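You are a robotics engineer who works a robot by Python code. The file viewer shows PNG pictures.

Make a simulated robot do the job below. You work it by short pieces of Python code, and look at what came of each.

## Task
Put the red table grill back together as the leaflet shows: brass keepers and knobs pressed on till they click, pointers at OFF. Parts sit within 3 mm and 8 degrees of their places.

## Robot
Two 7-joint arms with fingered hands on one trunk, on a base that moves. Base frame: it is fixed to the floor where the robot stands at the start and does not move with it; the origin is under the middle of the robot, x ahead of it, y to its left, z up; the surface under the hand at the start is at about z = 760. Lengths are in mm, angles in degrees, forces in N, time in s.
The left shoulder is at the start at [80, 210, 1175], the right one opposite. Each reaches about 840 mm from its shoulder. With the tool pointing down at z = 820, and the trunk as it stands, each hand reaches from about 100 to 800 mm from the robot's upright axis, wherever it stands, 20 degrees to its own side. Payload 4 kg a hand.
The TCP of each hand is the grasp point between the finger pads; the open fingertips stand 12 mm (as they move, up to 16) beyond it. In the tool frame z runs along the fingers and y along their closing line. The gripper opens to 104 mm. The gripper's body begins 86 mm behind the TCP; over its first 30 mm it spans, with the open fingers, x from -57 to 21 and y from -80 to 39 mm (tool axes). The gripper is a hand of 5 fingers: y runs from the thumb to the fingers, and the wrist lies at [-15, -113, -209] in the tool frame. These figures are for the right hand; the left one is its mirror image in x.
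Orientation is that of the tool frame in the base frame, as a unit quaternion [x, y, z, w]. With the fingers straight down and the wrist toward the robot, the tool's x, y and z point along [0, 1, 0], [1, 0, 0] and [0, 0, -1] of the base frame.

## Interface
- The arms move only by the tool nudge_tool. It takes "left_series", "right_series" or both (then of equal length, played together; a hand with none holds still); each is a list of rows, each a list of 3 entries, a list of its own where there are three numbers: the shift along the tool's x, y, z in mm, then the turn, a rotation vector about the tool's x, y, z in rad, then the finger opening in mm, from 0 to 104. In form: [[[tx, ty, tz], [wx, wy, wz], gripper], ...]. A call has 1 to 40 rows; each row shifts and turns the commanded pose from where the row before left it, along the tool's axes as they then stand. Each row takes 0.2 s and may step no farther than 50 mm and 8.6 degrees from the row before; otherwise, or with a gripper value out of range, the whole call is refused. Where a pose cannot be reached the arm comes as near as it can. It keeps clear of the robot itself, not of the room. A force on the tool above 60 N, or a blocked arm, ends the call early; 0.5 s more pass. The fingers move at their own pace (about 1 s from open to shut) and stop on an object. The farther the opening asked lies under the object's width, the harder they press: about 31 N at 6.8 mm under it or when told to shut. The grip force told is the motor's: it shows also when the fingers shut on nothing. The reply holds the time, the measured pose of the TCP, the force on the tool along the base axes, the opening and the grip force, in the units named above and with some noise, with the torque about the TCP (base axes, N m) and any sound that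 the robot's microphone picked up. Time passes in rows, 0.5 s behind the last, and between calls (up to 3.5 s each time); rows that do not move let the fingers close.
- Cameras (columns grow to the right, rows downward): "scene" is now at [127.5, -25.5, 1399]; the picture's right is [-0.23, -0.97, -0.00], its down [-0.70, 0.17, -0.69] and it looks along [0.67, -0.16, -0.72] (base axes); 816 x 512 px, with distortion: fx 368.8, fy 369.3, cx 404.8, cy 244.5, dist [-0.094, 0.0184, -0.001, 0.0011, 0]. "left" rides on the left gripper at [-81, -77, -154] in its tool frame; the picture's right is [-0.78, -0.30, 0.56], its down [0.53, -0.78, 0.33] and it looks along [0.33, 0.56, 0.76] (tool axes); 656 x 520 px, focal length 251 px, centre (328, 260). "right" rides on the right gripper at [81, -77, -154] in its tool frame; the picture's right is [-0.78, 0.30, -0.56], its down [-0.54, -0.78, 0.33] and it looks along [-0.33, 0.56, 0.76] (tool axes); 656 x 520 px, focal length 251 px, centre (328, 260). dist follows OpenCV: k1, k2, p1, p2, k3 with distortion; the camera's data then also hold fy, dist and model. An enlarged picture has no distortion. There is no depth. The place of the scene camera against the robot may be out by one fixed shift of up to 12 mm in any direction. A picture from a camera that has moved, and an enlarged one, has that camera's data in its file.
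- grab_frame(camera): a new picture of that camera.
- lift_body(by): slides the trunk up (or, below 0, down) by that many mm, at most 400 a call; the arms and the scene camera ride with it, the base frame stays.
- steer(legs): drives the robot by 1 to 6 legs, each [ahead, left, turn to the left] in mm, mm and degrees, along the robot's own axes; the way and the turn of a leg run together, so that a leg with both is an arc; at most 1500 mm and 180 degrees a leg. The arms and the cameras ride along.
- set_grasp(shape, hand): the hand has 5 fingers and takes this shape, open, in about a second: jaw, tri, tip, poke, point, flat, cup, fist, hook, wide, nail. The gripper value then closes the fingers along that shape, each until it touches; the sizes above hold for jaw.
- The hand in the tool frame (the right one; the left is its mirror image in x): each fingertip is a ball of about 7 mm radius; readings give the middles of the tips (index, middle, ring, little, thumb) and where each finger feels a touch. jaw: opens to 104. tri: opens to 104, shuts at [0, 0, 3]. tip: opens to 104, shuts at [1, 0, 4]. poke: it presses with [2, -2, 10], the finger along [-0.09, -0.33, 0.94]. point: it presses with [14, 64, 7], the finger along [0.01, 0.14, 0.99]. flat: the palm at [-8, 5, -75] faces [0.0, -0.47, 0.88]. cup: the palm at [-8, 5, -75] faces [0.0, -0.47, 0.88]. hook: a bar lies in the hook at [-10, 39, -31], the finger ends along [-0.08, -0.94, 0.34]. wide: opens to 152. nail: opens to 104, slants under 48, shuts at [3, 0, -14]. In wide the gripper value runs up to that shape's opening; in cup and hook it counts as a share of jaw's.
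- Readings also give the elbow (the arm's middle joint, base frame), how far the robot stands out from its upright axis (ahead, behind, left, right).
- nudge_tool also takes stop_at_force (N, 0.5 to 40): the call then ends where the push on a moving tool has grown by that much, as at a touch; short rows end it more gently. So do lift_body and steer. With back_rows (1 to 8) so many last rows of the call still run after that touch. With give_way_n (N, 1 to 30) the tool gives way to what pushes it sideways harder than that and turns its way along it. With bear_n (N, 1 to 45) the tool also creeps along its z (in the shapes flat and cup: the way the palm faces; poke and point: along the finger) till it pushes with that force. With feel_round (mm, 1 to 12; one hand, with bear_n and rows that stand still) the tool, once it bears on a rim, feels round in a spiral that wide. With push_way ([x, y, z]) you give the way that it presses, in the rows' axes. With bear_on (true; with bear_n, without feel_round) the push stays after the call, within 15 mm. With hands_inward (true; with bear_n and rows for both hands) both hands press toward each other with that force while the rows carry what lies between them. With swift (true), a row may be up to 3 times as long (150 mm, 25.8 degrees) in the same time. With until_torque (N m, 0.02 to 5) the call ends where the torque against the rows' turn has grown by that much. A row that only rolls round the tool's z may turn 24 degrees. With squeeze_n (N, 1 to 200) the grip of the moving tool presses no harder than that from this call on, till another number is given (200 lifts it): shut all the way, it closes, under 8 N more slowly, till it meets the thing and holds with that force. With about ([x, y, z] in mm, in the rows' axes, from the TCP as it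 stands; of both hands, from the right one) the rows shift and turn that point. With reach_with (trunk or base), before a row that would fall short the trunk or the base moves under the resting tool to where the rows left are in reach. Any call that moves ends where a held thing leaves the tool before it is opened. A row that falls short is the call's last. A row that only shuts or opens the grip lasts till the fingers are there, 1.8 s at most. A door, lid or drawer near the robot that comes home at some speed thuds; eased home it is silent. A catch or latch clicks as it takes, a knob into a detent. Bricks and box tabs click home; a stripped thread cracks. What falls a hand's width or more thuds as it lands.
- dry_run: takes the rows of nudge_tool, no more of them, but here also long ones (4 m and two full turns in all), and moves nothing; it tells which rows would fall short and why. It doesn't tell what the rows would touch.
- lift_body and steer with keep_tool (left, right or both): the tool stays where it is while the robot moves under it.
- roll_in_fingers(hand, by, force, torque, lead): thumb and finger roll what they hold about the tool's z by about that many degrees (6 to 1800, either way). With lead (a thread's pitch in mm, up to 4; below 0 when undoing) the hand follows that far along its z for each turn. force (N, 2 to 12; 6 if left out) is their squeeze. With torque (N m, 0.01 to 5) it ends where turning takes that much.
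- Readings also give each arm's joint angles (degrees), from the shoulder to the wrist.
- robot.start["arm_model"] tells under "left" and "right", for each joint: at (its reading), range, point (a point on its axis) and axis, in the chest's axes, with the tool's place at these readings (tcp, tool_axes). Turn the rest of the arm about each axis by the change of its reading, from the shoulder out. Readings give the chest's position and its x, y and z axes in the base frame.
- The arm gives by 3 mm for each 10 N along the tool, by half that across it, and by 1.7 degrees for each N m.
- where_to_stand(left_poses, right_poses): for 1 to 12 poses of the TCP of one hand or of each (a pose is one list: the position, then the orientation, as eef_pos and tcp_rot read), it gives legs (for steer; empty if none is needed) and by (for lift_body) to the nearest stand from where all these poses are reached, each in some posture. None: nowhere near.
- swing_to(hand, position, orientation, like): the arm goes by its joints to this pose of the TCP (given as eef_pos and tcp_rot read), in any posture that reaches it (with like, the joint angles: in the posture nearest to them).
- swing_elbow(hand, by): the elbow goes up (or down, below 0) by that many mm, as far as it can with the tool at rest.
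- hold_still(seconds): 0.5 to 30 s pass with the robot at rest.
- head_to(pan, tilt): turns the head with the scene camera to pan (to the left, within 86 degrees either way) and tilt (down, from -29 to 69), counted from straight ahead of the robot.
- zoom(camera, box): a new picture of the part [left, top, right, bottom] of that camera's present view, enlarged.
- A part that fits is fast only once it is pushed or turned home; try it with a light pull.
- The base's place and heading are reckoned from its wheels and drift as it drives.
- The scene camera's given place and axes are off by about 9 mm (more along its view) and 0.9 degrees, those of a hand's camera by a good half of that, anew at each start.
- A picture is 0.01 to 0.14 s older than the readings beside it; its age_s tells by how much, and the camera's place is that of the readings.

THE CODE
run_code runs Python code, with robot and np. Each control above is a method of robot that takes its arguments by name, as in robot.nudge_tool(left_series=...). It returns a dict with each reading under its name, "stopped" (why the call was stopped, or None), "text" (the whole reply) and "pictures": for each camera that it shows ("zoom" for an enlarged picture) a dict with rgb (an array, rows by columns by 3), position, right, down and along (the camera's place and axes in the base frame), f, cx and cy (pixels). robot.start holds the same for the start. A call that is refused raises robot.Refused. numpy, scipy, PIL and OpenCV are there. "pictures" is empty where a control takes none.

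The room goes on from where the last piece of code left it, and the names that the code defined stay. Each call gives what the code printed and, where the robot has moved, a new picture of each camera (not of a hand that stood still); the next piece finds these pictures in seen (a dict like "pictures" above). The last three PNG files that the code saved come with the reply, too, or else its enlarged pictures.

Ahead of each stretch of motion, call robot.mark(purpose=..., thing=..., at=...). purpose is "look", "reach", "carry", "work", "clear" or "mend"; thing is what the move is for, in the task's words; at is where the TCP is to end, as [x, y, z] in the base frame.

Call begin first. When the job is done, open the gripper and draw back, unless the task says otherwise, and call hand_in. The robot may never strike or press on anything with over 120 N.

Request:
begin()

```text
The code runs in /workdir/runs/start0.
clock: 0.0
left_eef_pos: [467.5, -83.9, 1119.2]
left_tcp_rot: [0.707, 0.707, 0.0, -0.002]
left_contact_force: [0.1, -0.5, 0.3]
left_wrist_torque: [-0.04, -0.01, 0.0]
left_grip_width: 103.7
left_gripper_force: 0.1
left_shape: jaw
left_fingertips: [[-6.0, 57.9, 3.5], [10.9, 59.1, 4.0], [27.7, 60.2, 0.7], [43.2, 56.4, -19.7], [0.7, -59.5, 2.6]]
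left_joint angles: [-56.8, 71.0, 15.7, 84.4, -46.9, -115.4, 12.2]
left_elbow: [227.9, -26.0, 1057.1]
right_eef_pos: [343.1, -458.1, 1047.7]
right_tcp_rot: [0.707, 0.707, 0.0, -0.001]
right_contact_force: [-0.6, 0.3, 0.9]
right_wrist_torque: [0.02, -0.01, 0.03]
right_grip_width: 103.6
right_gripper_force: 0.0
right_shape: jaw
right_fingertips: [[6.3, 57.3, 3.4], [-11.0, 59.1, 4.7], [-29.0, 58.6, 0.3], [-43.7, 58.1, -18.8], [-0.8, -58.6, 2.6]]
right_joint angles: [83.8, 55.0, -27.6, 110.0, 64.5, -115.3, -9.6]
right_elbow: [97.6, -446.5, 990.1]
trunk travel left (down, up): [-550.0, 290.0]
robot x, y, heading: [2.2, -0.6, -0.1]
stands out: [544.0, 270.0, 297.0, 522.0]
chest position: [2.9, -2.6, 1175.0]
chest axes: [[1.0, 0.0, -0.0019], [0.0, 1.0, 0.002], [0.0019, -0.002, 1.0]]
head pan, tilt: [-13.4, 46.2]
at 0 s; pictures: scene, right, left
```

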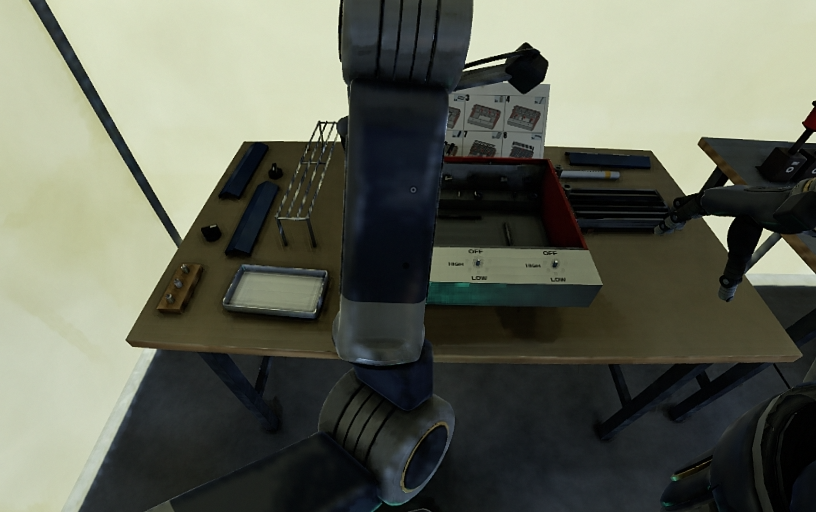

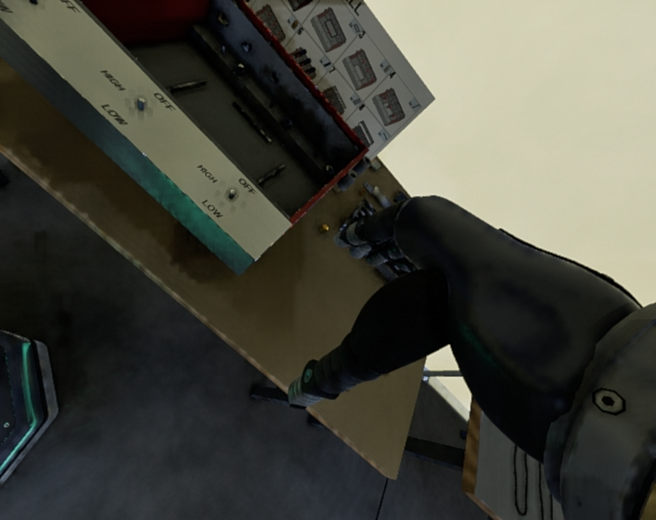

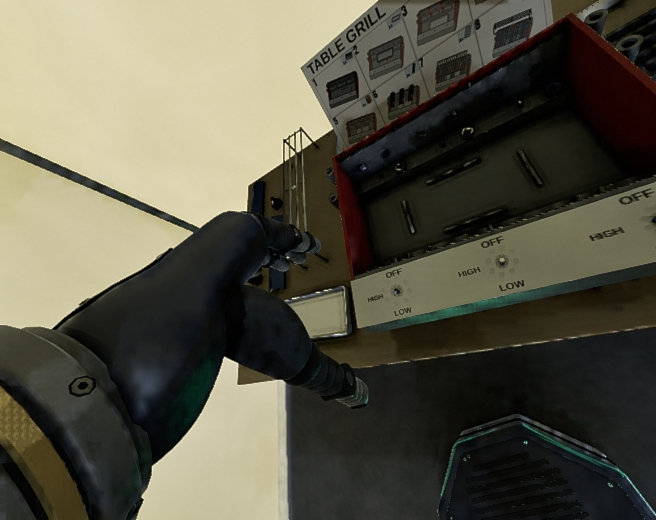

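```python
import json
print(robot.start.keys())
for k,v in robot.start['pictures'].items():
    print(k,{a:(b if a!='rgb' else b.shape) for a,b in v.items()})
print(robot.start['arm_model'])
from PIL import Image
def sv(r,name,key='zoom'):
    Image.fromarray(r['pictures'][key]['rgb']).save(name)
r=robot.zoom(camera='left',box=[290,0,560,160]); sv(r,'a.png')
print({a:(b if a!='rgb' else b.shape) for a,b in r['pictures']['zoom'].items()})
r=robot.zoom(camera='scene',box=[430,70,590,190]); sv(r,'b.png')
r=robot.zoom(camera='right',box=[240,0,440,160]); sv(r,'c.png')
```

```text
dict_keys(['stopped', 'text', 'clock', 'left_eef_pos', 'left_tcp_rot', 'left_contact_force', 'left_wrist_torque', 'left_grip_width', 'left_gripper_force', 'left_shape', 'left_fingertips', 'left_joint angles', 'left_elbow', 'right_eef_pos', 'right_tcp_rot', 'right_contact_force', 'right_wrist_torque', 'right_grip_width', 'right_gripper_force', 'right_shape', 'right_fingertips', 'right_joint angles', 'right_elbow', 'trunk travel left (down, up)', 'robot x, y, heading', 'stands out', 'chest position', 'chest axes', 'head pan, tilt', 'pictures', 'arm_model'])
scene {'position': array([ 127.5,  -25.5, 1399. ]), 'right': array([-0.2319, -0.9727, -0.0015]), 'down': array([-0.7037,  0.1689, -0.6901]), 'along': array([ 0.6715, -0.159 , -0.7237]), 'f': 368.8, 'cx': 404.8, 'cy': 244.5, 'fy': 369.3, 'dist': array([-0.094 ,  0.0184, -0.001 ,  0.0011,  0.    ]), 'model': 'radial', 'age_s': 0.03, 'rgb': (512, 816, 3)}
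right {'position': array([ 266. , -377.8, 1202.5]), 'right': array([ 0.2972, -0.7766,  0.5554]), 'down': array([-0.7764, -0.5351, -0.3329]), 'along': array([ 0.5558, -0.3324, -0.762 ]), 'f': 250.6, 'cx': 328.0, 'cy': 260.0, 'age_s': 0.037, 'rgb': (520, 656, 3)}
left {'position': array([ 390.6, -166.3, 1273.7]), 'right': array([-0.2971, -0.7758, -0.5567]), 'down': array([-0.7769,  0.5353, -0.3314]), 'along': array([ 0.5552,  0.3341, -0.7617]), 'f': 250.6, 'cx': 328.0, 'cy': 260.0, 'age_s': 0.021, 'rgb': (520, 656, 3)}
{'left': {'at': [-56.76, 70.98, 15.71, 84.43, -46.89, -115.36, 12.21], 'range': [[-107.0, 107.0], [-66.0, 124.0], [-147.0, 147.0], [2.0, 147.0], [-164.0, 164.0], [-115.0, 115.0], [-172.0, 172.0]], 'point': [[77.6, 212.5, 69.8], [77.8, 212.4, -0.2], [124.5, 141.2, -29.3], [225.5, -22.8, -115.4], [258.7, -25.3, -23.2], [349.5, -63.8, 155.4], [391.8, -64.0, 99.6]], 'axis': [[-0.0019, 0.002, 1.0], [-0.8364, -0.5482, -0.0005], [-0.5189, 0.7914, 0.3233], [-0.7572, -0.601, 0.2558], [-0.4453, 0.1884, -0.8754], [-0.1685, -0.9778, -0.1247], [-0.6039, 0.0024, 0.797]], 'slides': [False, False, False, False, False, False, False], 'tcp': [463.5, -79.4, -53.5], 'tool_axes': [[0.0, 1.0, -0.003], [1.0, 0.0, 0.0027], [0.0027, -0.003, -1.0]]}, 'right': {'at': [83.79, 55.02, -27.56, 109.99, 64.52, -115.34, -9.57], 'range': [[-107.0, 107.0], [-66.0, 124.0], [-147.0, 147.0], [2.0, 147.0], [-164.0, 164.0], [-115.0, 115.0], [-172.0, 172.0]], 'point': [[77.6, -207.5, 70.7], [77.8, -207.6, 0.7], [85.8, -281.0, -50.8], [94.4, -443.2, -185.4], [132.6, -439.0, -95.1], [224.8, -469.1, 84.3], [267.1, -469.3, 28.5]], 'axis': [[0.0019, -0.002, -1.0], [-0.9941, -0.1082, -0.0017], [0.0897, -0.8157, -0.5715], [-0.8534, -0.3588, 0.3781], [0.4519, -0.1476, 0.8798], [-0.1325, -0.9864, -0.0974], [0.6039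, -0.0025, -0.7971]], 'slides': [False, False, False, False, False, False, False], 'tcp': [338.8, -454.7, -124.6], 'tool_axes': [[0.0, 1.0, -0.0031], [1.0, 0.0, 0.0026], [0.0026, -0.0031, -1.0]]}}
{'position': array([ 390.6, -166.3, 1273.7]), 'right': array([-0.2971, -0.7758, -0.5567]), 'down': array([-0.7769,  0.5353, -0.3314]), 'along': array([ 0.5552,  0.3341, -0.7617]), 'f': 608.8, 'cx': 92.3, 'cy': 631.7, 'age_s': 0.021, 'rgb': (520, 656, 3)}
at 0 s; pictures: a.png, b.png, c.png
```

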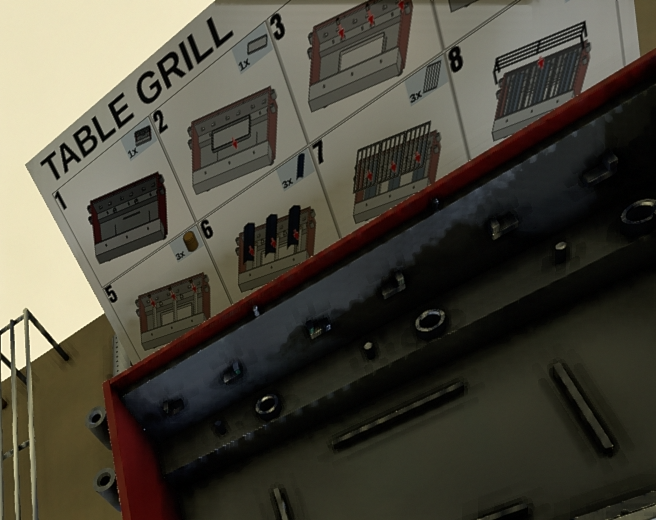

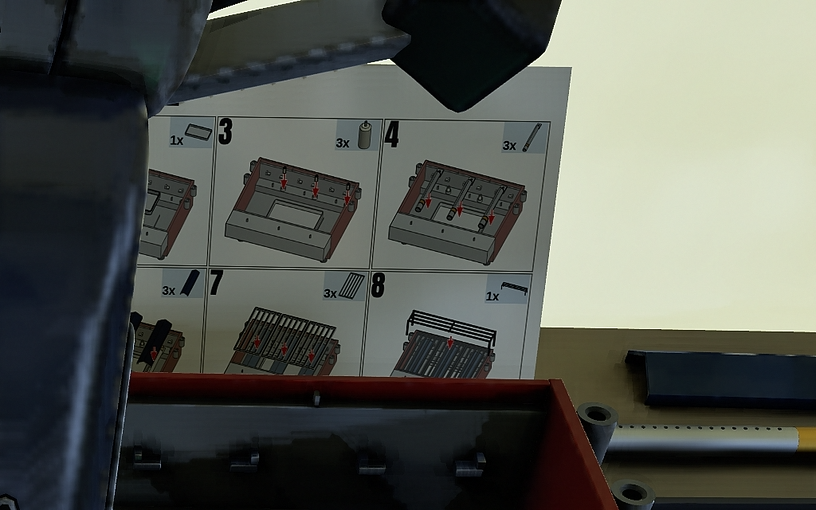

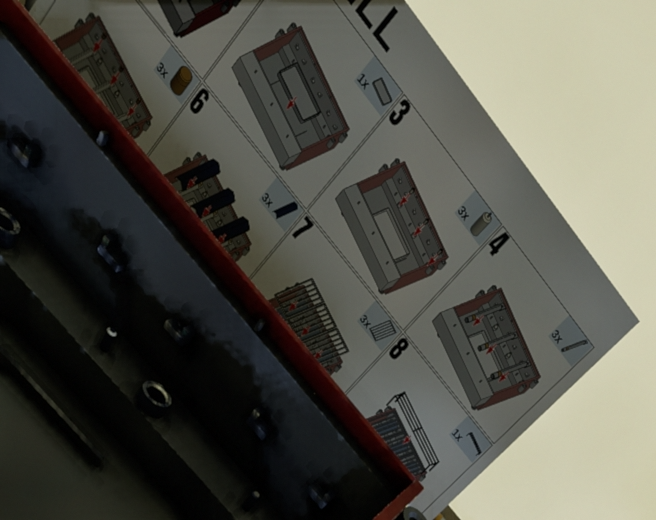

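```python
r=robot.zoom(camera='scene',box=[140,110,360,330]); sv(r,'a.png')
r=robot.zoom(camera='scene',box=[530,130,720,250]); sv(r,'b.png')
r=robot.zoom(camera='scene',box=[145,240,345,330]); sv(r,'c.png')
```

```text
at 0 s; pictures: a.png, b.png, c.png
```

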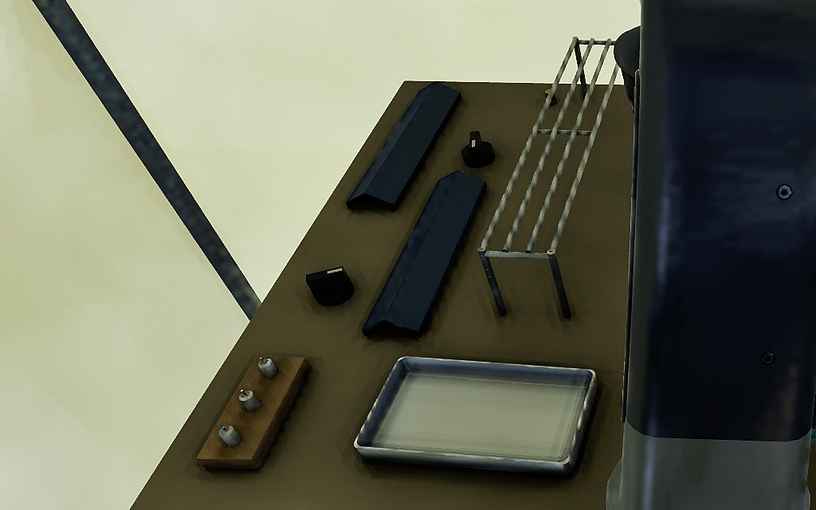

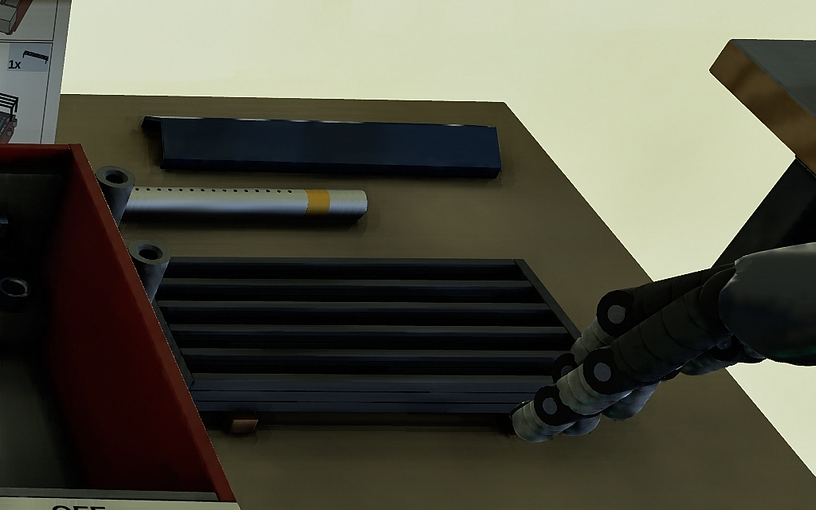

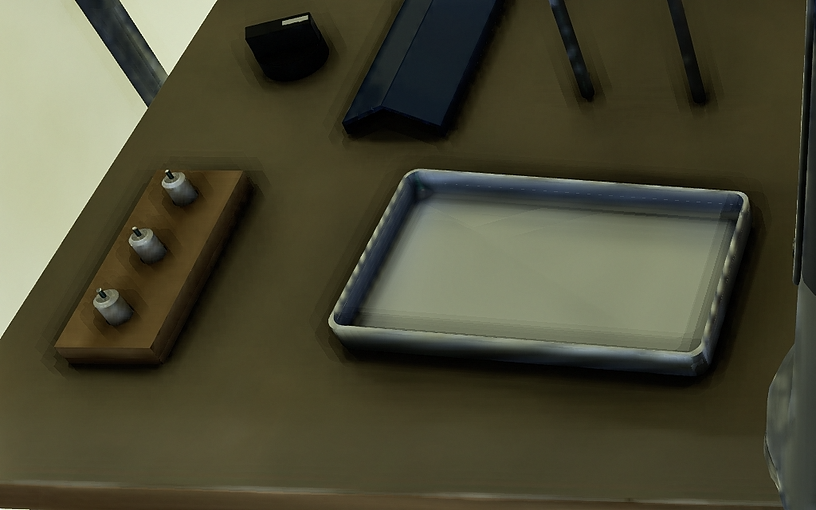

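```python
import cv2, pickle, os
from scipy.spatial.transform import Rotation as Rot
np.set_printoptions(precision=1,suppress=True,linewidth=160)
def ray(c,u,v):
    f=c['f']; fy=c.get('fy',f)
    if c.get('dist') is not None and np.any(c.get('dist')):
        K=np.array([[f,0,c['cx']],[0,fy,c['cy']],[0,0,1.]])
        p=cv2.undistortPointsIter(np.array([[[u,v]]],float),K,np.array(c['dist'],float),None,None,(3,50,1e-9))[0,0]
        x,y=p
    else:
        x=(u-c['cx'])/f; y=(v-c['cy'])/fy
    d=np.array(c['along'])+x*np.array(c['right'])+y*np.array(c['down'])
    return np.array(c['position'],float),d/np.linalg.norm(d)
def onz(c,u,v,z):
    o,d=ray(c,u,v); return o+d*(z-o[2])/d[2]
def proj(c,P):
    P=np.atleast_2d(np.array(P,float))-np.array(c['position'])
    X=P@np.array(c['right']);Y=P@np.array(c['down']);Z=P@np.array(c['along'])
    x=X/Z;y=Y/Z
    if c.get('dist') is not None and np.any(c.get('dist')):
        k1,k2,p1,p2,k3=c['dist']; r2=x*x+y*y; g=1+k1*r2+k2*r2*r2+k3*r2**3
        x,y=x*g+2*p1*x*y+p2*(r2+2*x*x), y*g+p1*(r2+2*y*y)+2*p2*x*y
    return np.stack([c['cx']+c['f']*x,c['cy']+c.get('fy',c['f'])*y],-1)
def tri(obs):
    A=np.zeros((3,3));b=np.zeros(3);rs=[]
    for c,u,v in obs:
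        o,d=ray(c,u,v);M=np.eye(3)-np.outer(d,d);A+=M;b+=M@o;rs.append((o,M))
    p=np.linalg.solve(A,b)
    return p,[round(float(np.linalg.norm(M@(p-o))),1) for o,M in rs]
S0=robot.start['pictures']['scene'];L0=robot.start['pictures']['left'];R0=robot.start['pictures']['right']
for n,(u,v) in dict(tabFL=(126,341),tabFR=(801,357),tabBL=(244,141),tabBR=(650,150),trayFL=(223,306),trayFR=(318,313),trayBL=(243,266),trayBR=(327,270),blk=(178,290),knob1=(211,234),knob2=(275,173),leg1=(285,245),leg2=(314,246),grillFR=(589,306)).items():
    print(n,onz(S0,u,v,760))
print(tri([(S0,478,263),(L0,502,261),(R0,141,103)]))
print(tri([(S0,555,264),(R0,232,194)]))
print(tri([(S0,549,159),(L0,571,14),(R0,367,149)]))
print(tri([(S0,602,285),(R0,255,261)]))
print(tri([(S0,549,85),(R0,435,99)]))
```

```text
tabFL [589.8 443.8 760. ]
tabFR [ 231.6 -863.9  760. ]
tabBL [1317.8  252.1  760. ]
tabBR [  953.3 -1066.5   760. ]
trayFL [635.2 250.2 760. ]
trayFR [573.3  52.3 760. ]
trayBL [740.8 214.1 760. ]
trayBR [684.1  23.4 760. ]
blk [701.9 356.6 760. ]
knob1 [870.4 303.4 760. ]
knob2 [1098.4  143.9  760. ]
leg1 [786.3 116.3 760. ]
leg2 [766.4  47.3 760. ]
grillFR [ 455.4 -501.8  760. ]
(array([ 483.1, -226.2,  947.8]), [6.1, 6.0, 2.1])
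(array([ 443.8, -348.3,  954.9]), [2.1, 2.1])
(array([ 727.4, -485.6,  948.2]), [9.4, 7.9, 3.9])
(array([ 393.6, -408.1,  944.1]), [2.3, 2.3])
(array([ 865.5, -542.1, 1049. ]), [4.6, 4.6])
at 0 s; pictures: none, as the robot has not moved
```

```python
print(tri([(S0,801,357),(R0,394,480)]))
print(tri([(S0,126,341),(L0,238,384)]))
print(tri([(S0,244,141),(L0,248,185)]))
print(tri([(S0,589,306),(R0,238,274)]))
r=robot.zoom(camera='left',box=[320,0,656,270]); sv(r,'a.png')
r=robot.zoom(camera='scene',box=[420,140,620,310]); sv(r,'b.png')
r=robot.zoom(camera='right',box=[280,130,440,280]); sv(r,'c.png')
```

```text
(array([ 239.6, -920. ,  715.4]), [1.7, 1.7])
(array([579.4, 433. , 776.5]), [1.5, 1.5])
(array([1215.4,  228.1,  817.8]), [2.5, 2.5])
(array([ 391.6, -404.6,  891. ]), [3.1, 3.1])
at 0 s; pictures: a.png, b.png, c.png
```

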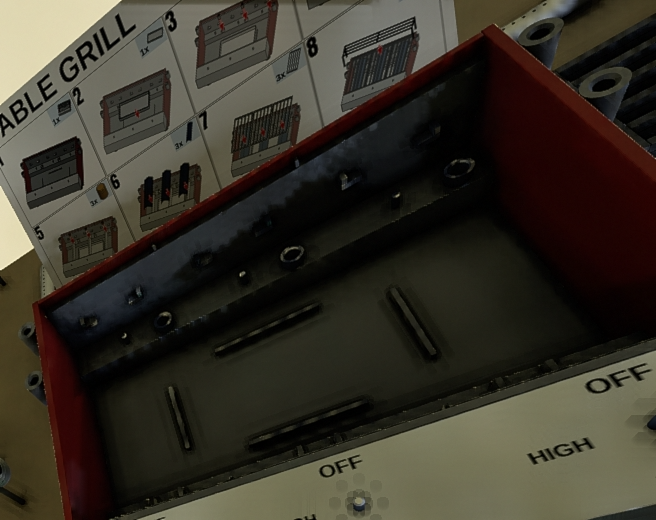

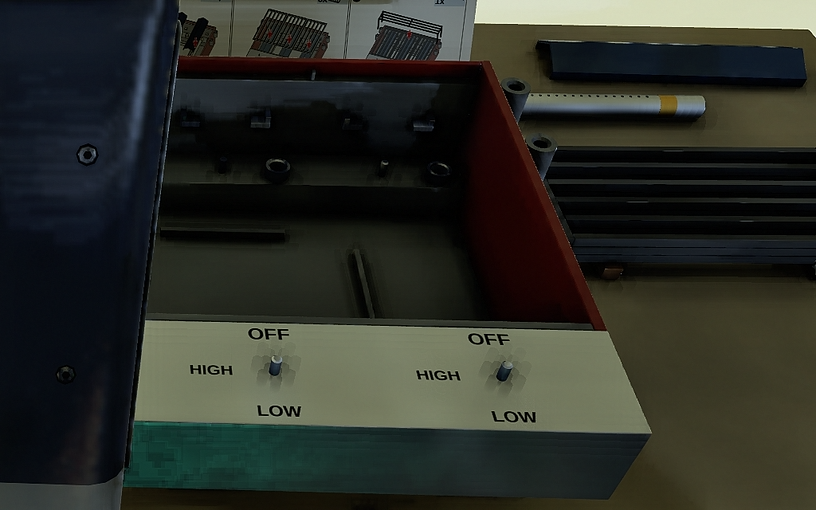

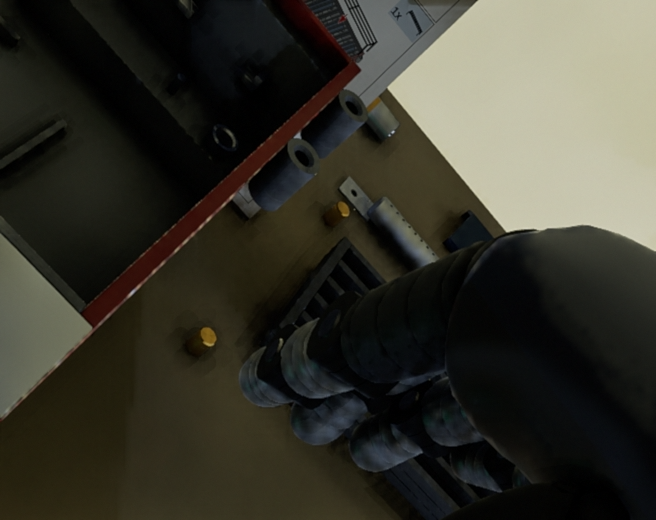

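```python
import time
th=np.radians(-15.2)
U=np.array([np.cos(th),np.sin(th),0]);V=np.array([-np.sin(th),np.cos(th),0])
def uv(p): return np.array([p@U,p@V,p[2]])
for n,(u,v) in dict(legL=(272,428),legR=(603,434),legR2=(676,415)).items(): print(n,uv(onz(S0,u,v,0)))
for z in (200,300,400):
    print(z,[onz(L0,u,v,z) for u,v in [(463,432),(518,414),(620,465),(437,500)]],[onz(R0,u,v,z) for u,v in [(45,343),(58,412),(0,330),(0,490)]])
t=time.time()
r=robot.zoom(camera='scene',box=[150,330,790,512]); sv(r,'a.png')
print(time.time()-t, {a:(b if a!='rgb' else b.shape) for a,b in r['pictures']['zoom'].items()})
r=robot.zoom(camera='left',box=[270,330,656,520]); sv(r,'b.png')
print([m for m in dir(robot) if not m.startswith('_')])
```

```text
legL [524.2 508.7  -0. ]
legR [ 532.3 -697.1    0. ]
legR2 [  596.2 -1006.9     0. ]
200 [array([275.6,  69.9, 200. ]), array([ 276.5, -108.4,  200. ]), array([ 118.2, -250.6,  200. ]), array([132.1, 247.6, 200. ])] [array([ 241.3, -132.2,  200. ]), array([ 115. , -262.5,  200. ]), array([234.3, -39. , 200. ]), array([ -38.9, -270. ,  200. ])]
300 [array([286.3,  47.9, 300. ]), array([ 287.1, -113.8,  300. ]), array([ 143.6, -242.7,  300. ]), array([156.2, 209.1, 300. ])] [array([ 243.7, -156.7,  300. ]), array([ 130.1, -274. ,  300. ]), array([237.4, -72.8, 300. ]), array([  -8.5, -280.8,  300. ])]
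400 [array([297. ,  25.9, 400. ]), array([ 297.7, -119.2,  400. ]), array([ 169. , -234.9,  400. ]), array([180.3, 170.5, 400. ])] [array([ 246.2, -181.2,  400. ]), array([ 145.1, -285.5,  400. ]), array([ 240.6, -106.6,  400. ]), array([  21.9, -291.5,  400. ])]
1.9366228580474854 {'position': array([ 127.5,  -25.5, 1399. ]), 'right': array([-0.2, -1. , -0. ]), 'down': array([-0.7,  0.2, -0.7]), 'along': array([ 0.7, -0.2, -0.7]), 'f': 421.0, 'cx': 320.3, 'cy': 157.7, 'age_s': 0.03, 'rgb': (510, 816, 3)}
['Refused', 'start']
at 0 s; pictures: a.png, b.png
```

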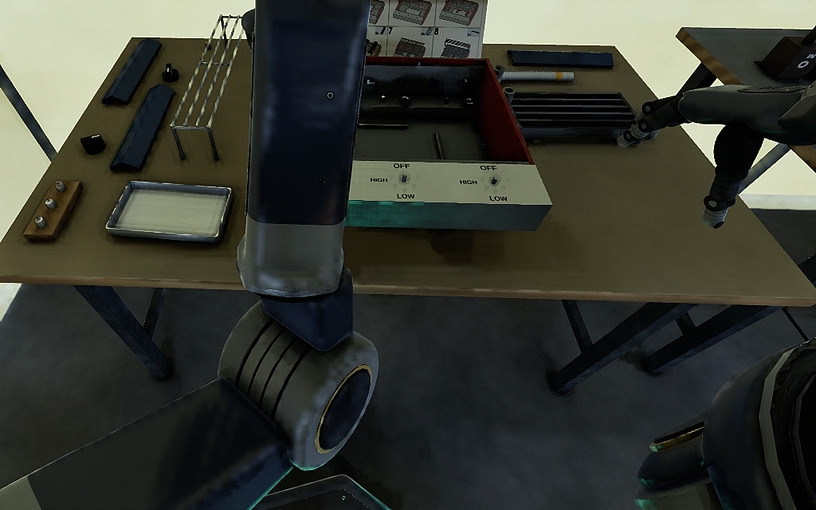

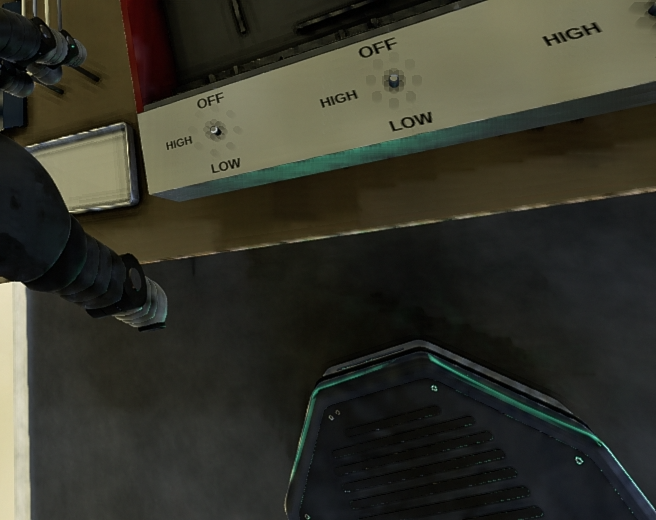

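```python
np.set_printoptions(precision=2,suppress=True,linewidth=160)
SZ={'scene':(816,512),'left':(656,520),'right':(656,520)}
SH={}
STATE={'r':robot.start}
def mosaic(cam,box=None,s=3,name=None):
    W,H=SZ[cam]
    if box is None: box=[0,0,W,H]
    tw,thh=W/s,H/s
    nx=max(1,int(np.ceil((box[2]-box[0])/(tw*0.95)-0.06)));ny=max(1,int(np.ceil((box[3]-box[1])/(thh*0.95)-0.06)))
    xs=np.linspace(box[0],box[2]-tw,nx) if nx>1 else [(box[0]+box[2]-tw)/2]
    ys=np.linspace(box[1],box[3]-thh,ny) if ny>1 else [(box[1]+box[3]-thh)/2]
    T=[]
    for y in ys:
        for x in xs:
            x=min(max(x,0),W-tw);y=min(max(y,0),H-thh)
            r=robot.zoom(camera=cam,box=[float(x),float(y),float(x+tw),float(y+thh)])
            T.append(r['pictures']['zoom'])
    f=float(np.mean([t['f'] for t in T]))
    x0=min((0-t['cx'])/t['f'] for t in T);x1=max((t['rgb'].shape[1]-1-t['cx'])/t['f'] for t in T)
    y0=min((0-t['cy'])/t['f'] for t in T);y1=max((t['rgb'].shape[0]-1-t['cy'])/t['f'] for t in T)
    w=int((x1-x0)*f)+1;h=int((y1-y0)*f)+1;cx=-x0*f;cy=-y0*f
    acc=np.zeros((h,w,3),np.float32);wt=np.zeros((h,w),np.float32)
    for t in T:
        k=f/t['f'];M=np.array([[k,0,cx-k*t['cx']],[0,k,cy-k*t['cy']]])
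        hh,ww=t['rgb'].shape[:2]
        m=np.minimum.outer(np.minimum(np.arange(hh),np.arange(hh)[::-1]),np.minimum(np.arange(ww),np.arange(ww)[::-1])).astype(np.float32)+0.01
        mm=cv2.warpAffine(m,M,(w,h));acc+=cv2.warpAffine(t['rgb'].astype(np.float32),M,(w,h),flags=cv2.INTER_CUBIC,borderMode=cv2.BORDER_REPLICATE)*mm[...,None];wt+=mm
    img=np.clip(acc/np.maximum(wt,1e-6)[...,None],0,255).astype(np.uint8)
    c={k:np.mean([t[k] for t in T],0) for k in ('position','right','down','along')}
    c.update(f=f,cx=cx,cy=cy,rgb=img,cam=cam,state={k:v for k,v in STATE['r'].items() if k not in('pictures','text')})
    if name:
        SH[name]=c; pickle.dump(c,open(name+'.pkl','wb'))
    return c
def gam(img,g=0.6):
    return (255*(img/255.)**g).astype(np.uint8)
def show(c,fn,box=None,k=None,g=0.65,grid=None,pts=None,lines=None):
    img=c['rgb'];H,W=img.shape[:2]
    if box is None: box=[0,0,W,H]
    x0,y0,x1,y1=box
    if k is None: k=min(1400/(x1-x0),1100/(y1-y0))
    M=np.array([[k,0,-k*x0],[0,k,-k*y0]],float)
    src=img if k>=0.8 else cv2.GaussianBlur(img,(0,0),0.4/k)
    o=gam(cv2.warpAffine(src,M,(int((x1-x0)*k),int((y1-y0)*k)),flags=cv2.INTER_CUBIC),g).copy()
    if grid is None: grid=[s for s in (10,20,50,100,200,500) if s*k>=70][0]
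    if grid:
        for x in range(int(np.ceil(x0/grid))*grid,int(x1),grid):
            X=int(round((x-x0)*k));cv2.line(o,(X,0),(X,10),(255,255,0),1);cv2.putText(o,str(x),(X+2,20),0,0.42,(255,255,0),1)
            for y in range(int(np.ceil(y0/grid))*grid,int(y1),grid):
                cv2.circle(o,(X,int(round((y-y0)*k))),1,(255,255,0),-1)
        for y in range(int(np.ceil(y0/grid))*grid,int(y1),grid):
            Y=int(round((y-y0)*k));cv2.line(o,(0,Y),(10,Y),(255,255,0),1);cv2.putText(o,str(y),(12,Y+4),0,0.42,(255,255,0),1)
    if pts is not None:
        for p in np.atleast_2d(pts):
            cv2.drawMarker(o,(int(round((p[0]-x0)*k)),int(round((p[1]-y0)*k))),(255,0,255),0,9,1)
    if lines is not None:
        for L in lines:
            q=((np.array(L)-[x0,y0])*k*16).round().astype(np.int32);cv2.polylines(o,[q],False,(0,255,255),1,cv2.LINE_AA,4)
    if fn: Image.fromarray(o).save(fn)
    return o
t=time.time()
c=mosaic('left',[220,0,656,345],3,'L0');print(c['rgb'].shape,time.time()-t)
c=mosaic('right',[0,0,436,345],3,'R0');print(c['rgb'].shape,time.time()-t)
c=mosaic('scene',[120,70,720,380],3,'S0');print(c['rgb'].shape,time.time()-t)
show(SH['L0'],'a.png');show(SH['R0'],'b.png');show(SH['S0'],'c.png')
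```

```text
(1035, 1307, 3) 11.33271336555481
(1035, 1307, 3) 23.31427526473999
(945, 1822, 3) 32.76391935348511
at 0 s; pictures: a.png, b.png, c.png
```

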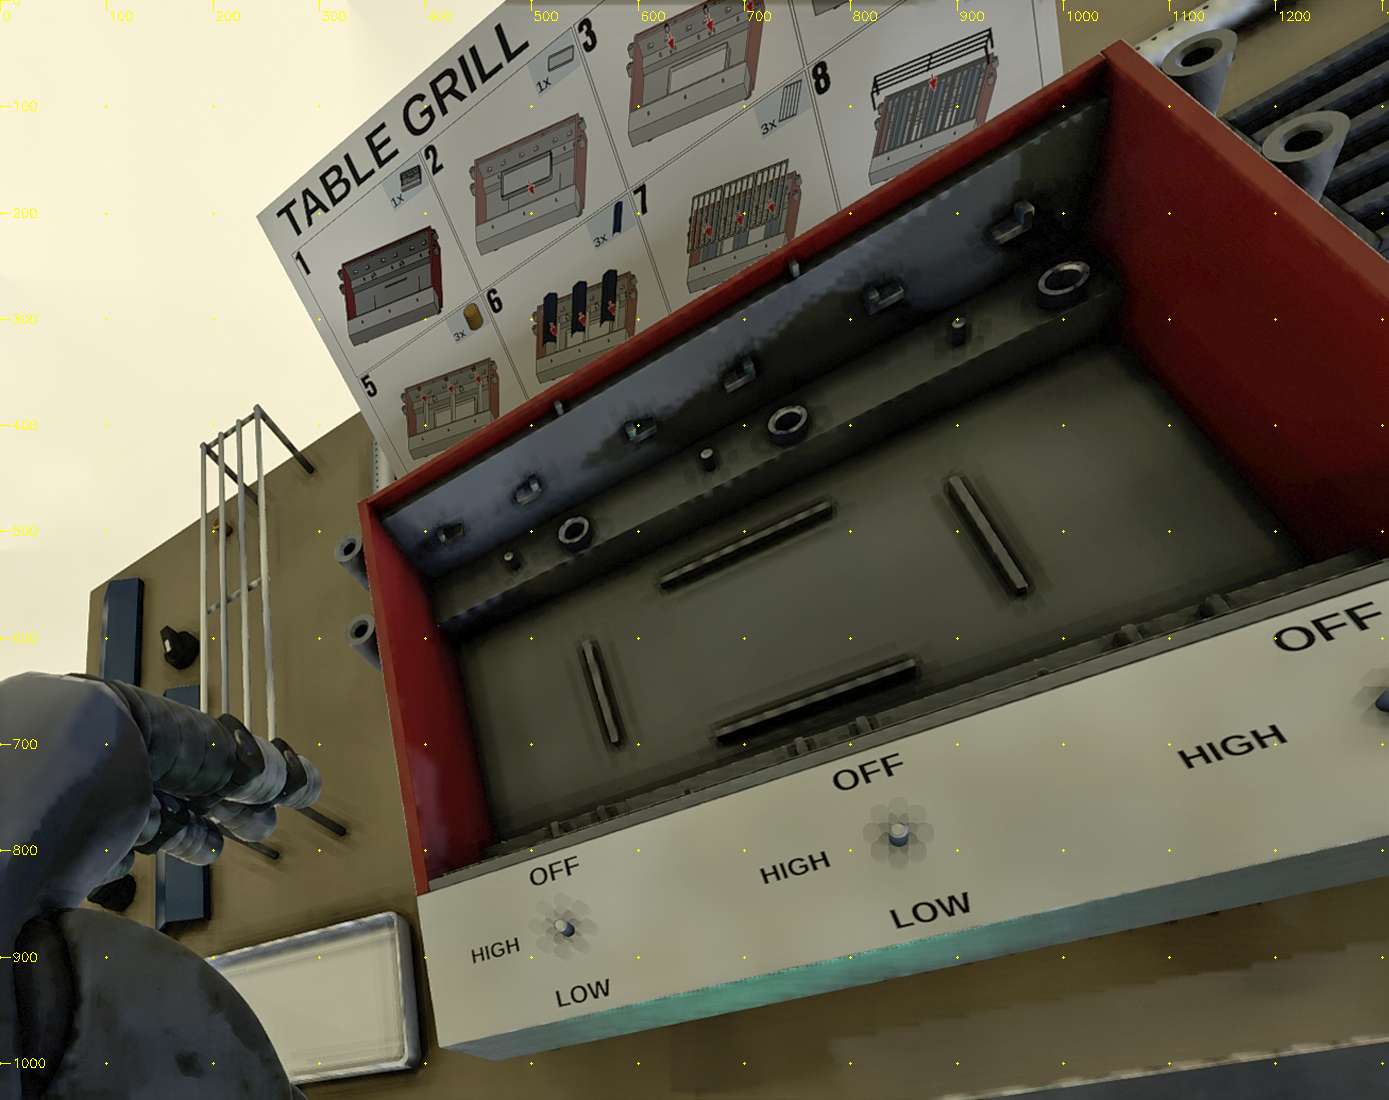

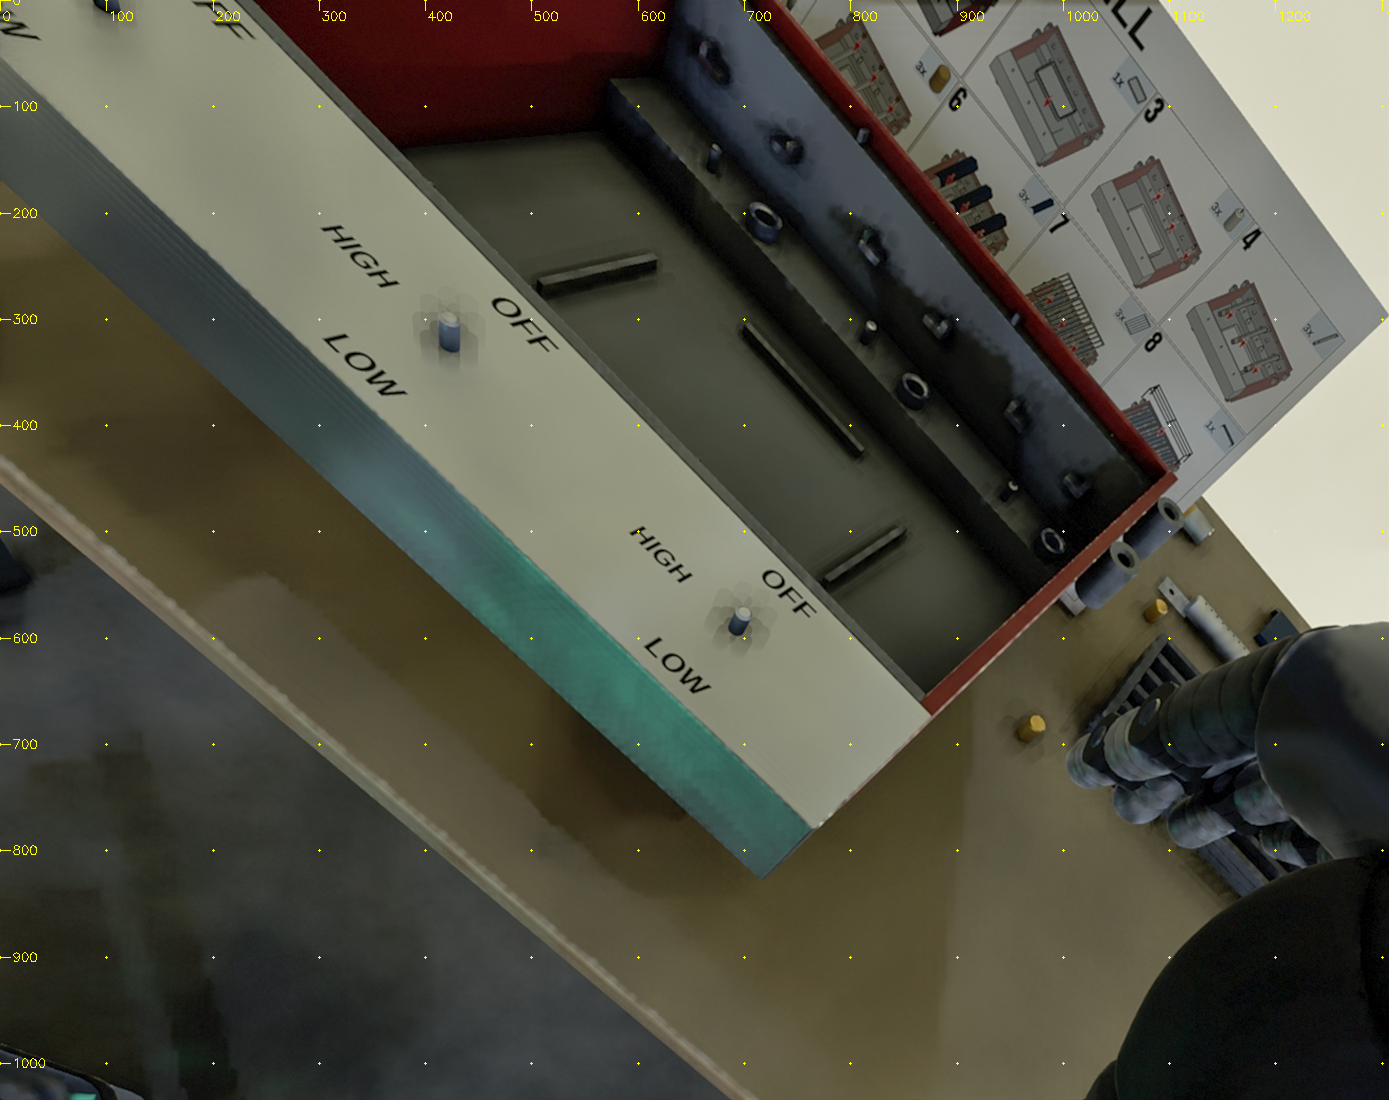

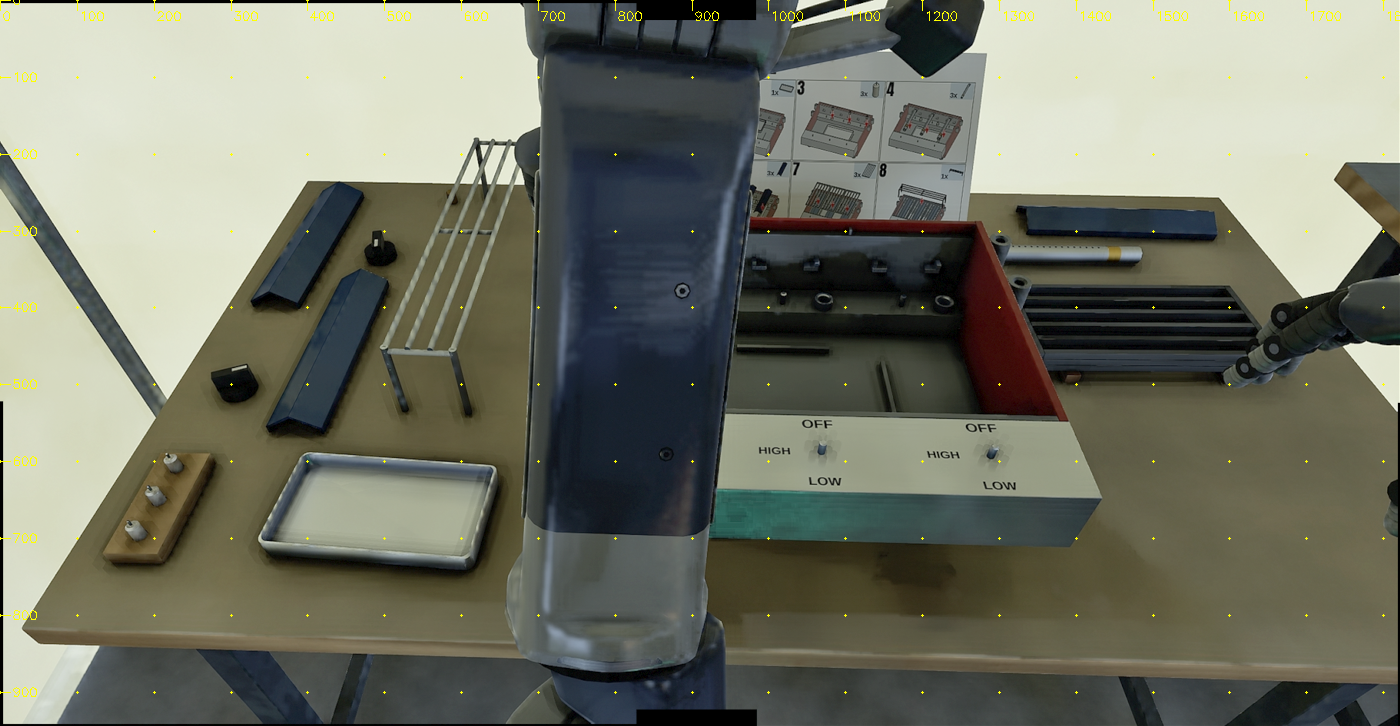

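```python
VW={}
def view(name,vn,box=None,k=None,g=0.65,P=None,L=None,grid=0,mx=(1400,1100)):
    c=SH[name] if isinstance(name,str) else name
    H,W=c['rgb'].shape[:2]
    if box is None: box=[0,0,W,H]
    if k is None: k=min(mx[0]/(box[2]-box[0]),mx[1]/(box[3]-box[1]))
    o=show(c,vn+'.png' if vn else None,box,k,g,grid,None if P is None else proj(c,P),None if L is None else [proj(c,l) for l in L])
    d={a:b for a,b in c.items() if a!='rgb'}; d.update(f=c['f']*k,cx=(c['cx']-box[0])*k,cy=(c['cy']-box[1])*k,src=name if isinstance(name,str) else None,box=box,k=k,img=o)
    VW[vn]=d; return d
l0=view('L0',None);r0=view('R0',None);s0=view('S0',None)
pts={'pegL':[(l0,510,556),(r0,716,149)],'pegM':[(l0,708,454),(r0,871,326),(s0,783,295)],'pegR':[(l0,958,325),(r0,1013,485)],
'ringL':[(l0,574,529),(r0,765,215)],'ringM':[(l0,788,420),(r0,914,385),(s0,824,299)],'ringR':[(l0,1064,278),(r0,1051,540),(s0,944,301)],
'stemM':[(l0,898,830),(r0,449,317),(s0,822,445)],'stemR':[(r0,743,613),(s0,994,448)],
'cornerBR':[(l0,1121,40),(r0,1177,479),(s0,984,222)],'sock1':[(l0,1197,55),(r0,1169,512),(s0,1002,240)],'sock2':[(l0,1305,137),(r0,1123,556),(s0,1019,282)],
'ribLb':[(l0,587,642),(r0,656,257)],'ribRb':[(l0,956,477),(r0,903,528)],'ribBl':[(l0,661,580),(r0,748,325)],'ribBr':[(l0,830,506),(r0,862,450)],
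'div1':[(l0,559,405),(r0,863,132)],'div2':[(l0,795,264),(r0,1016,317),(s0,851,229)],'panelFR':[(r0,818,826),(s0,1101,498)],'panelBR':[(r0,931,716),(s0,1069,421)]}
for k,o in pts.items():
    p,e=tri(o[:2]);print(k,uv(p),e)
AM=robot.start['arm_model']
def chestT(r=None):
    r=r or STATE['r']; return np.array(r['chest position'],float),np.array(r['chest axes'],float).T
def fk(h,q,ch=None):
    m=AM[h];R=np.eye(3);t=np.zeros(3);pts=[]
    for i in range(7):
        a=np.array(m['axis'][i]);a=a/np.linalg.norm(a);p=np.array(m['point'][i]);pts.append(R@p+t)
        Ri=Rot.from_rotvec(a*np.radians(q[i]-m['at'][i])).as_matrix()
        t=t+R@(p-Ri@p);R=R@Ri
    tcp=R@np.array(m['tcp'])+t;Rt=R@np.array(m['tool_axes']).T
    c,C=ch if ch is not None else chestT()
    return c+C@tcp,C@Rt,[c+C@p for p in pts]
for h in('left','right'):
    p,R_,pp=fk(h,robot.start[h+'_joint angles']);print(p,robot.start[h+'_eef_pos'],pp[3],pp[5])
```

```text
pegL [804.96  43.34 868.7 ] [4.1, 4.1]
pegM [808.59 -82.92 866.82] [3.0, 3.0]
pegR [ 814.   -209.45  864.32] [1.2, 1.2]
ringL [803.2    0.78 865.87] [4.1, 4.1]
ringM [ 805.82 -125.22  864.62] [3.1, 3.1]
ringR [ 810.2  -252.29  862.59] [2.0, 2.0]
stemM [528.93 -86.95 948.13] [2.0, 2.0]
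stemR [ 519.49 -219.99  958.77] [2.2, 2.2]
cornerBR [ 849.89 -279.98  936.43] [1.0, 1.0]
sock1 [ 818.6  -291.72  935.61] [0.8, 0.8]
sock2 [ 749.53 -292.36  936.72] [0.5, 0.5]
ribLb [743.46  17.36 831.53] [3.6, 3.6]
ribRb [ 748.51 -185.64  828.88] [3.1, 3.1]
ribBl [765.16 -35.23 830.56] [3.8, 3.8]
ribBr [ 766.84 -131.21  828.86] [2.0, 2.0]
div1 [832.19 -20.06 932.57] [3.4, 3.4]
div2 [ 836.64 -145.99  930.58] [2.9, 2.9]
panelFR [ 487.78 -290.7   945.33] [3.7, 3.7]
panelBR [ 554.46 -287.92  952.14] [2.1, 2.1]
[ 465.97  -82.18 1120.47] [467.5, -83.9, 1119.2] [ 228.04  -25.3  1059.22] [ 352.52  -67.01 1329.7 ]
[ 341.57 -457.04 1048.7 ] [343.1, -458.1, 1047.7] [  96.89 -445.37  988.46] [ 227.95 -471.81 1257.78]
at 0 s; pictures: none, as the robot has not moved
```

```python
from scipy.spatial.transform import Slerp
from scipy.optimize import least_squares
def upd(r):
    STATE['r']={**STATE['r'],**r}; return r
def pose(h,r=None):
    r=r or STATE['r']; return np.array(r[h+'_eef_pos'],float),Rot.from_quat(r[h+'_tcp_rot']).as_matrix()
RD=np.array([[0,1,0],[1,0,0],[0,0,-1.]])
def Rz(a): return Rot.from_euler('z',a,degrees=True).as_matrix()
def Rx(a): return Rot.from_euler('x',a,degrees=True).as_matrix()
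def Ry(a): return Rot.from_euler('y',a,degrees=True).as_matrix()
def quat(R): return [float(x) for x in Rot.from_matrix(R).as_quat()]
def torows(p0,R0_,seq):
    rows=[];p,R=p0,R0_
    for pn,Rn,g in seq:
        rows.append([[float(x) for x in R.T@(pn-p)],[float(x) for x in Rot.from_matrix(R.T@Rn).as_rotvec()],float(g)]);p,R=pn,Rn
    return rows
def plan(p0,R0_,g0,wps,v=40,w=7.5,blend=30,ease=True,n=None):
    # smooth path through waypoints (p,R,g); corners are rounded
    P=[np.array(p0,float)]+[np.array(a[0],float) for a in wps];Rs=[R0_]+[a[1] for a in wps];G=[g0]+[a[2] for a in wps]
    d=[max(np.linalg.norm(P[i+1]-P[i])/v,np.degrees(Rot.from_matrix(Rs[i].T@Rs[i+1]).magnitude())/w,1e-3) for i in range(len(wps))]
    s=np.concatenate([[0],np.cumsum(d)]);sl=Slerp(s,Rot.from_matrix(np.array(Rs)));P=np.array(P)
    def pos(t): return np.array([np.interp(t,s,P[:,i]) for i in range(3)])
    def posb(t):
        b=min(blend/v,t,s[-1]-t)
        return np.mean([pos(t+x) for x in np.linspace(-b,b,9)],0) if b>1e-6 and len(wps)>1 else pos(t)
    N=int(np.ceil(s[-1]-1e-6))+(2 if ease and s[-1]>1.5 else 0);N=max(N,1)
    if n: N=n
    wt=np.ones(N)
    if ease and N>=4: wt[0]=wt[-1]=0.35;wt[1]=wt[-2]=0.75
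    ts=np.cumsum(wt)/wt.sum()*s[-1];ts[-1]=s[-1]
    return [(posb(t),sl(min(t,s[-1])).as_matrix(),float(np.interp(t,s,G))) for t in ts]
GR={'left':104.,'right':104.}
def rep(r,h):
    p,R=pose(h,r)
    print(h,'t',r.get('clock'),'stop:',r['stopped'],'| tcp',toG(p),'F',r[h+'_contact_force'],'T',r[h+'_wrist_torque'],'w',r[h+'_grip_width'],'gf',r[h+'_gripper_force'],'elbow',toG(r[h+'_elbow']),'q',r[h+'_joint angles'])
    ex={k:v for k,v in r.items() if k not in robot.start}
    if ex: print('   extra',ex)
# working frame G: axes along the grill
GF={'o':np.zeros(3),'R':Rz(-15.2)}
def toG(p): return (np.array(p,float)-GF['o'])@GF['R']
def toB(p): return np.array(p,float)@GF['R'].T+GF['o']
def ik(h,p,R,q0,ch=None,elb=None):
    lo,hi=np.array(AM[h]['range']).T
    def f(q):
        pp,RR,pts=fk(h,q,ch)
        e=[*(pp-p),*(200*Rot.from_matrix(RR@R.T).as_rotvec()),*(0.002*(q-q0))]
        if elb is not None: e.append(0.02*(pts[3][2]-elb))
        return e
    s=least_squares(f,np.clip(q0,lo+.01,hi-.01),bounds=(lo,hi))
    pp,RR,pts=fk(h,s.x,ch)
    return s.x,np.linalg.norm(s.fun[:6]),pts
p,R=pose('left')
seq=plan(p,R,104,[(toB([600,300,1000]),GF['R']@RD,104)])
r=robot.dry_run(left_series=torows(p,R,seq));print(r)
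print(uv(onz(S0,78,510,0)),uv(onz(S0,155,352,0)))
print(robot.where_to_stand(left_poses=[[*toB([1120,330,775]),*quat(GF['R']@RD)]]))
```

```text
{'stopped': None, 'text': 'every row is in reach\nleft fingertips at the last pose, as now bent (base frame): [[711.0, 112.0, 998.0], [717.0, 128.0, 997.0], [722.0, 144.0, 1001.0], [723.0, 160.0, 1020.0], [600.0, 148.0, 999.0]]', 'every row is in reach': '', 'left fingertips at the last pose, as now bent (base frame)': [[711.0, 112.0, 998.0], [717.0, 128.0, 997.0], [722.0, 144.0, 1001.0], [723.0, 160.0, 1020.0], [600.0, 148.0, 999.0]], 'pictures': {}}
[ 210.36 1102.68    0.  ] [ 795.   1102.73    0.  ]
{'stopped': None, 'text': 'legs: [[450.0, -75.0, 0.0], [0.0, 0.0, -30.0]]\nby: 0.0', 'legs': [[450.0, -75.0, 0.0], [0.0, 0.0, -30.0]], 'by': 0.0, 'pictures': {}}
at 0 s; pictures: scene
```

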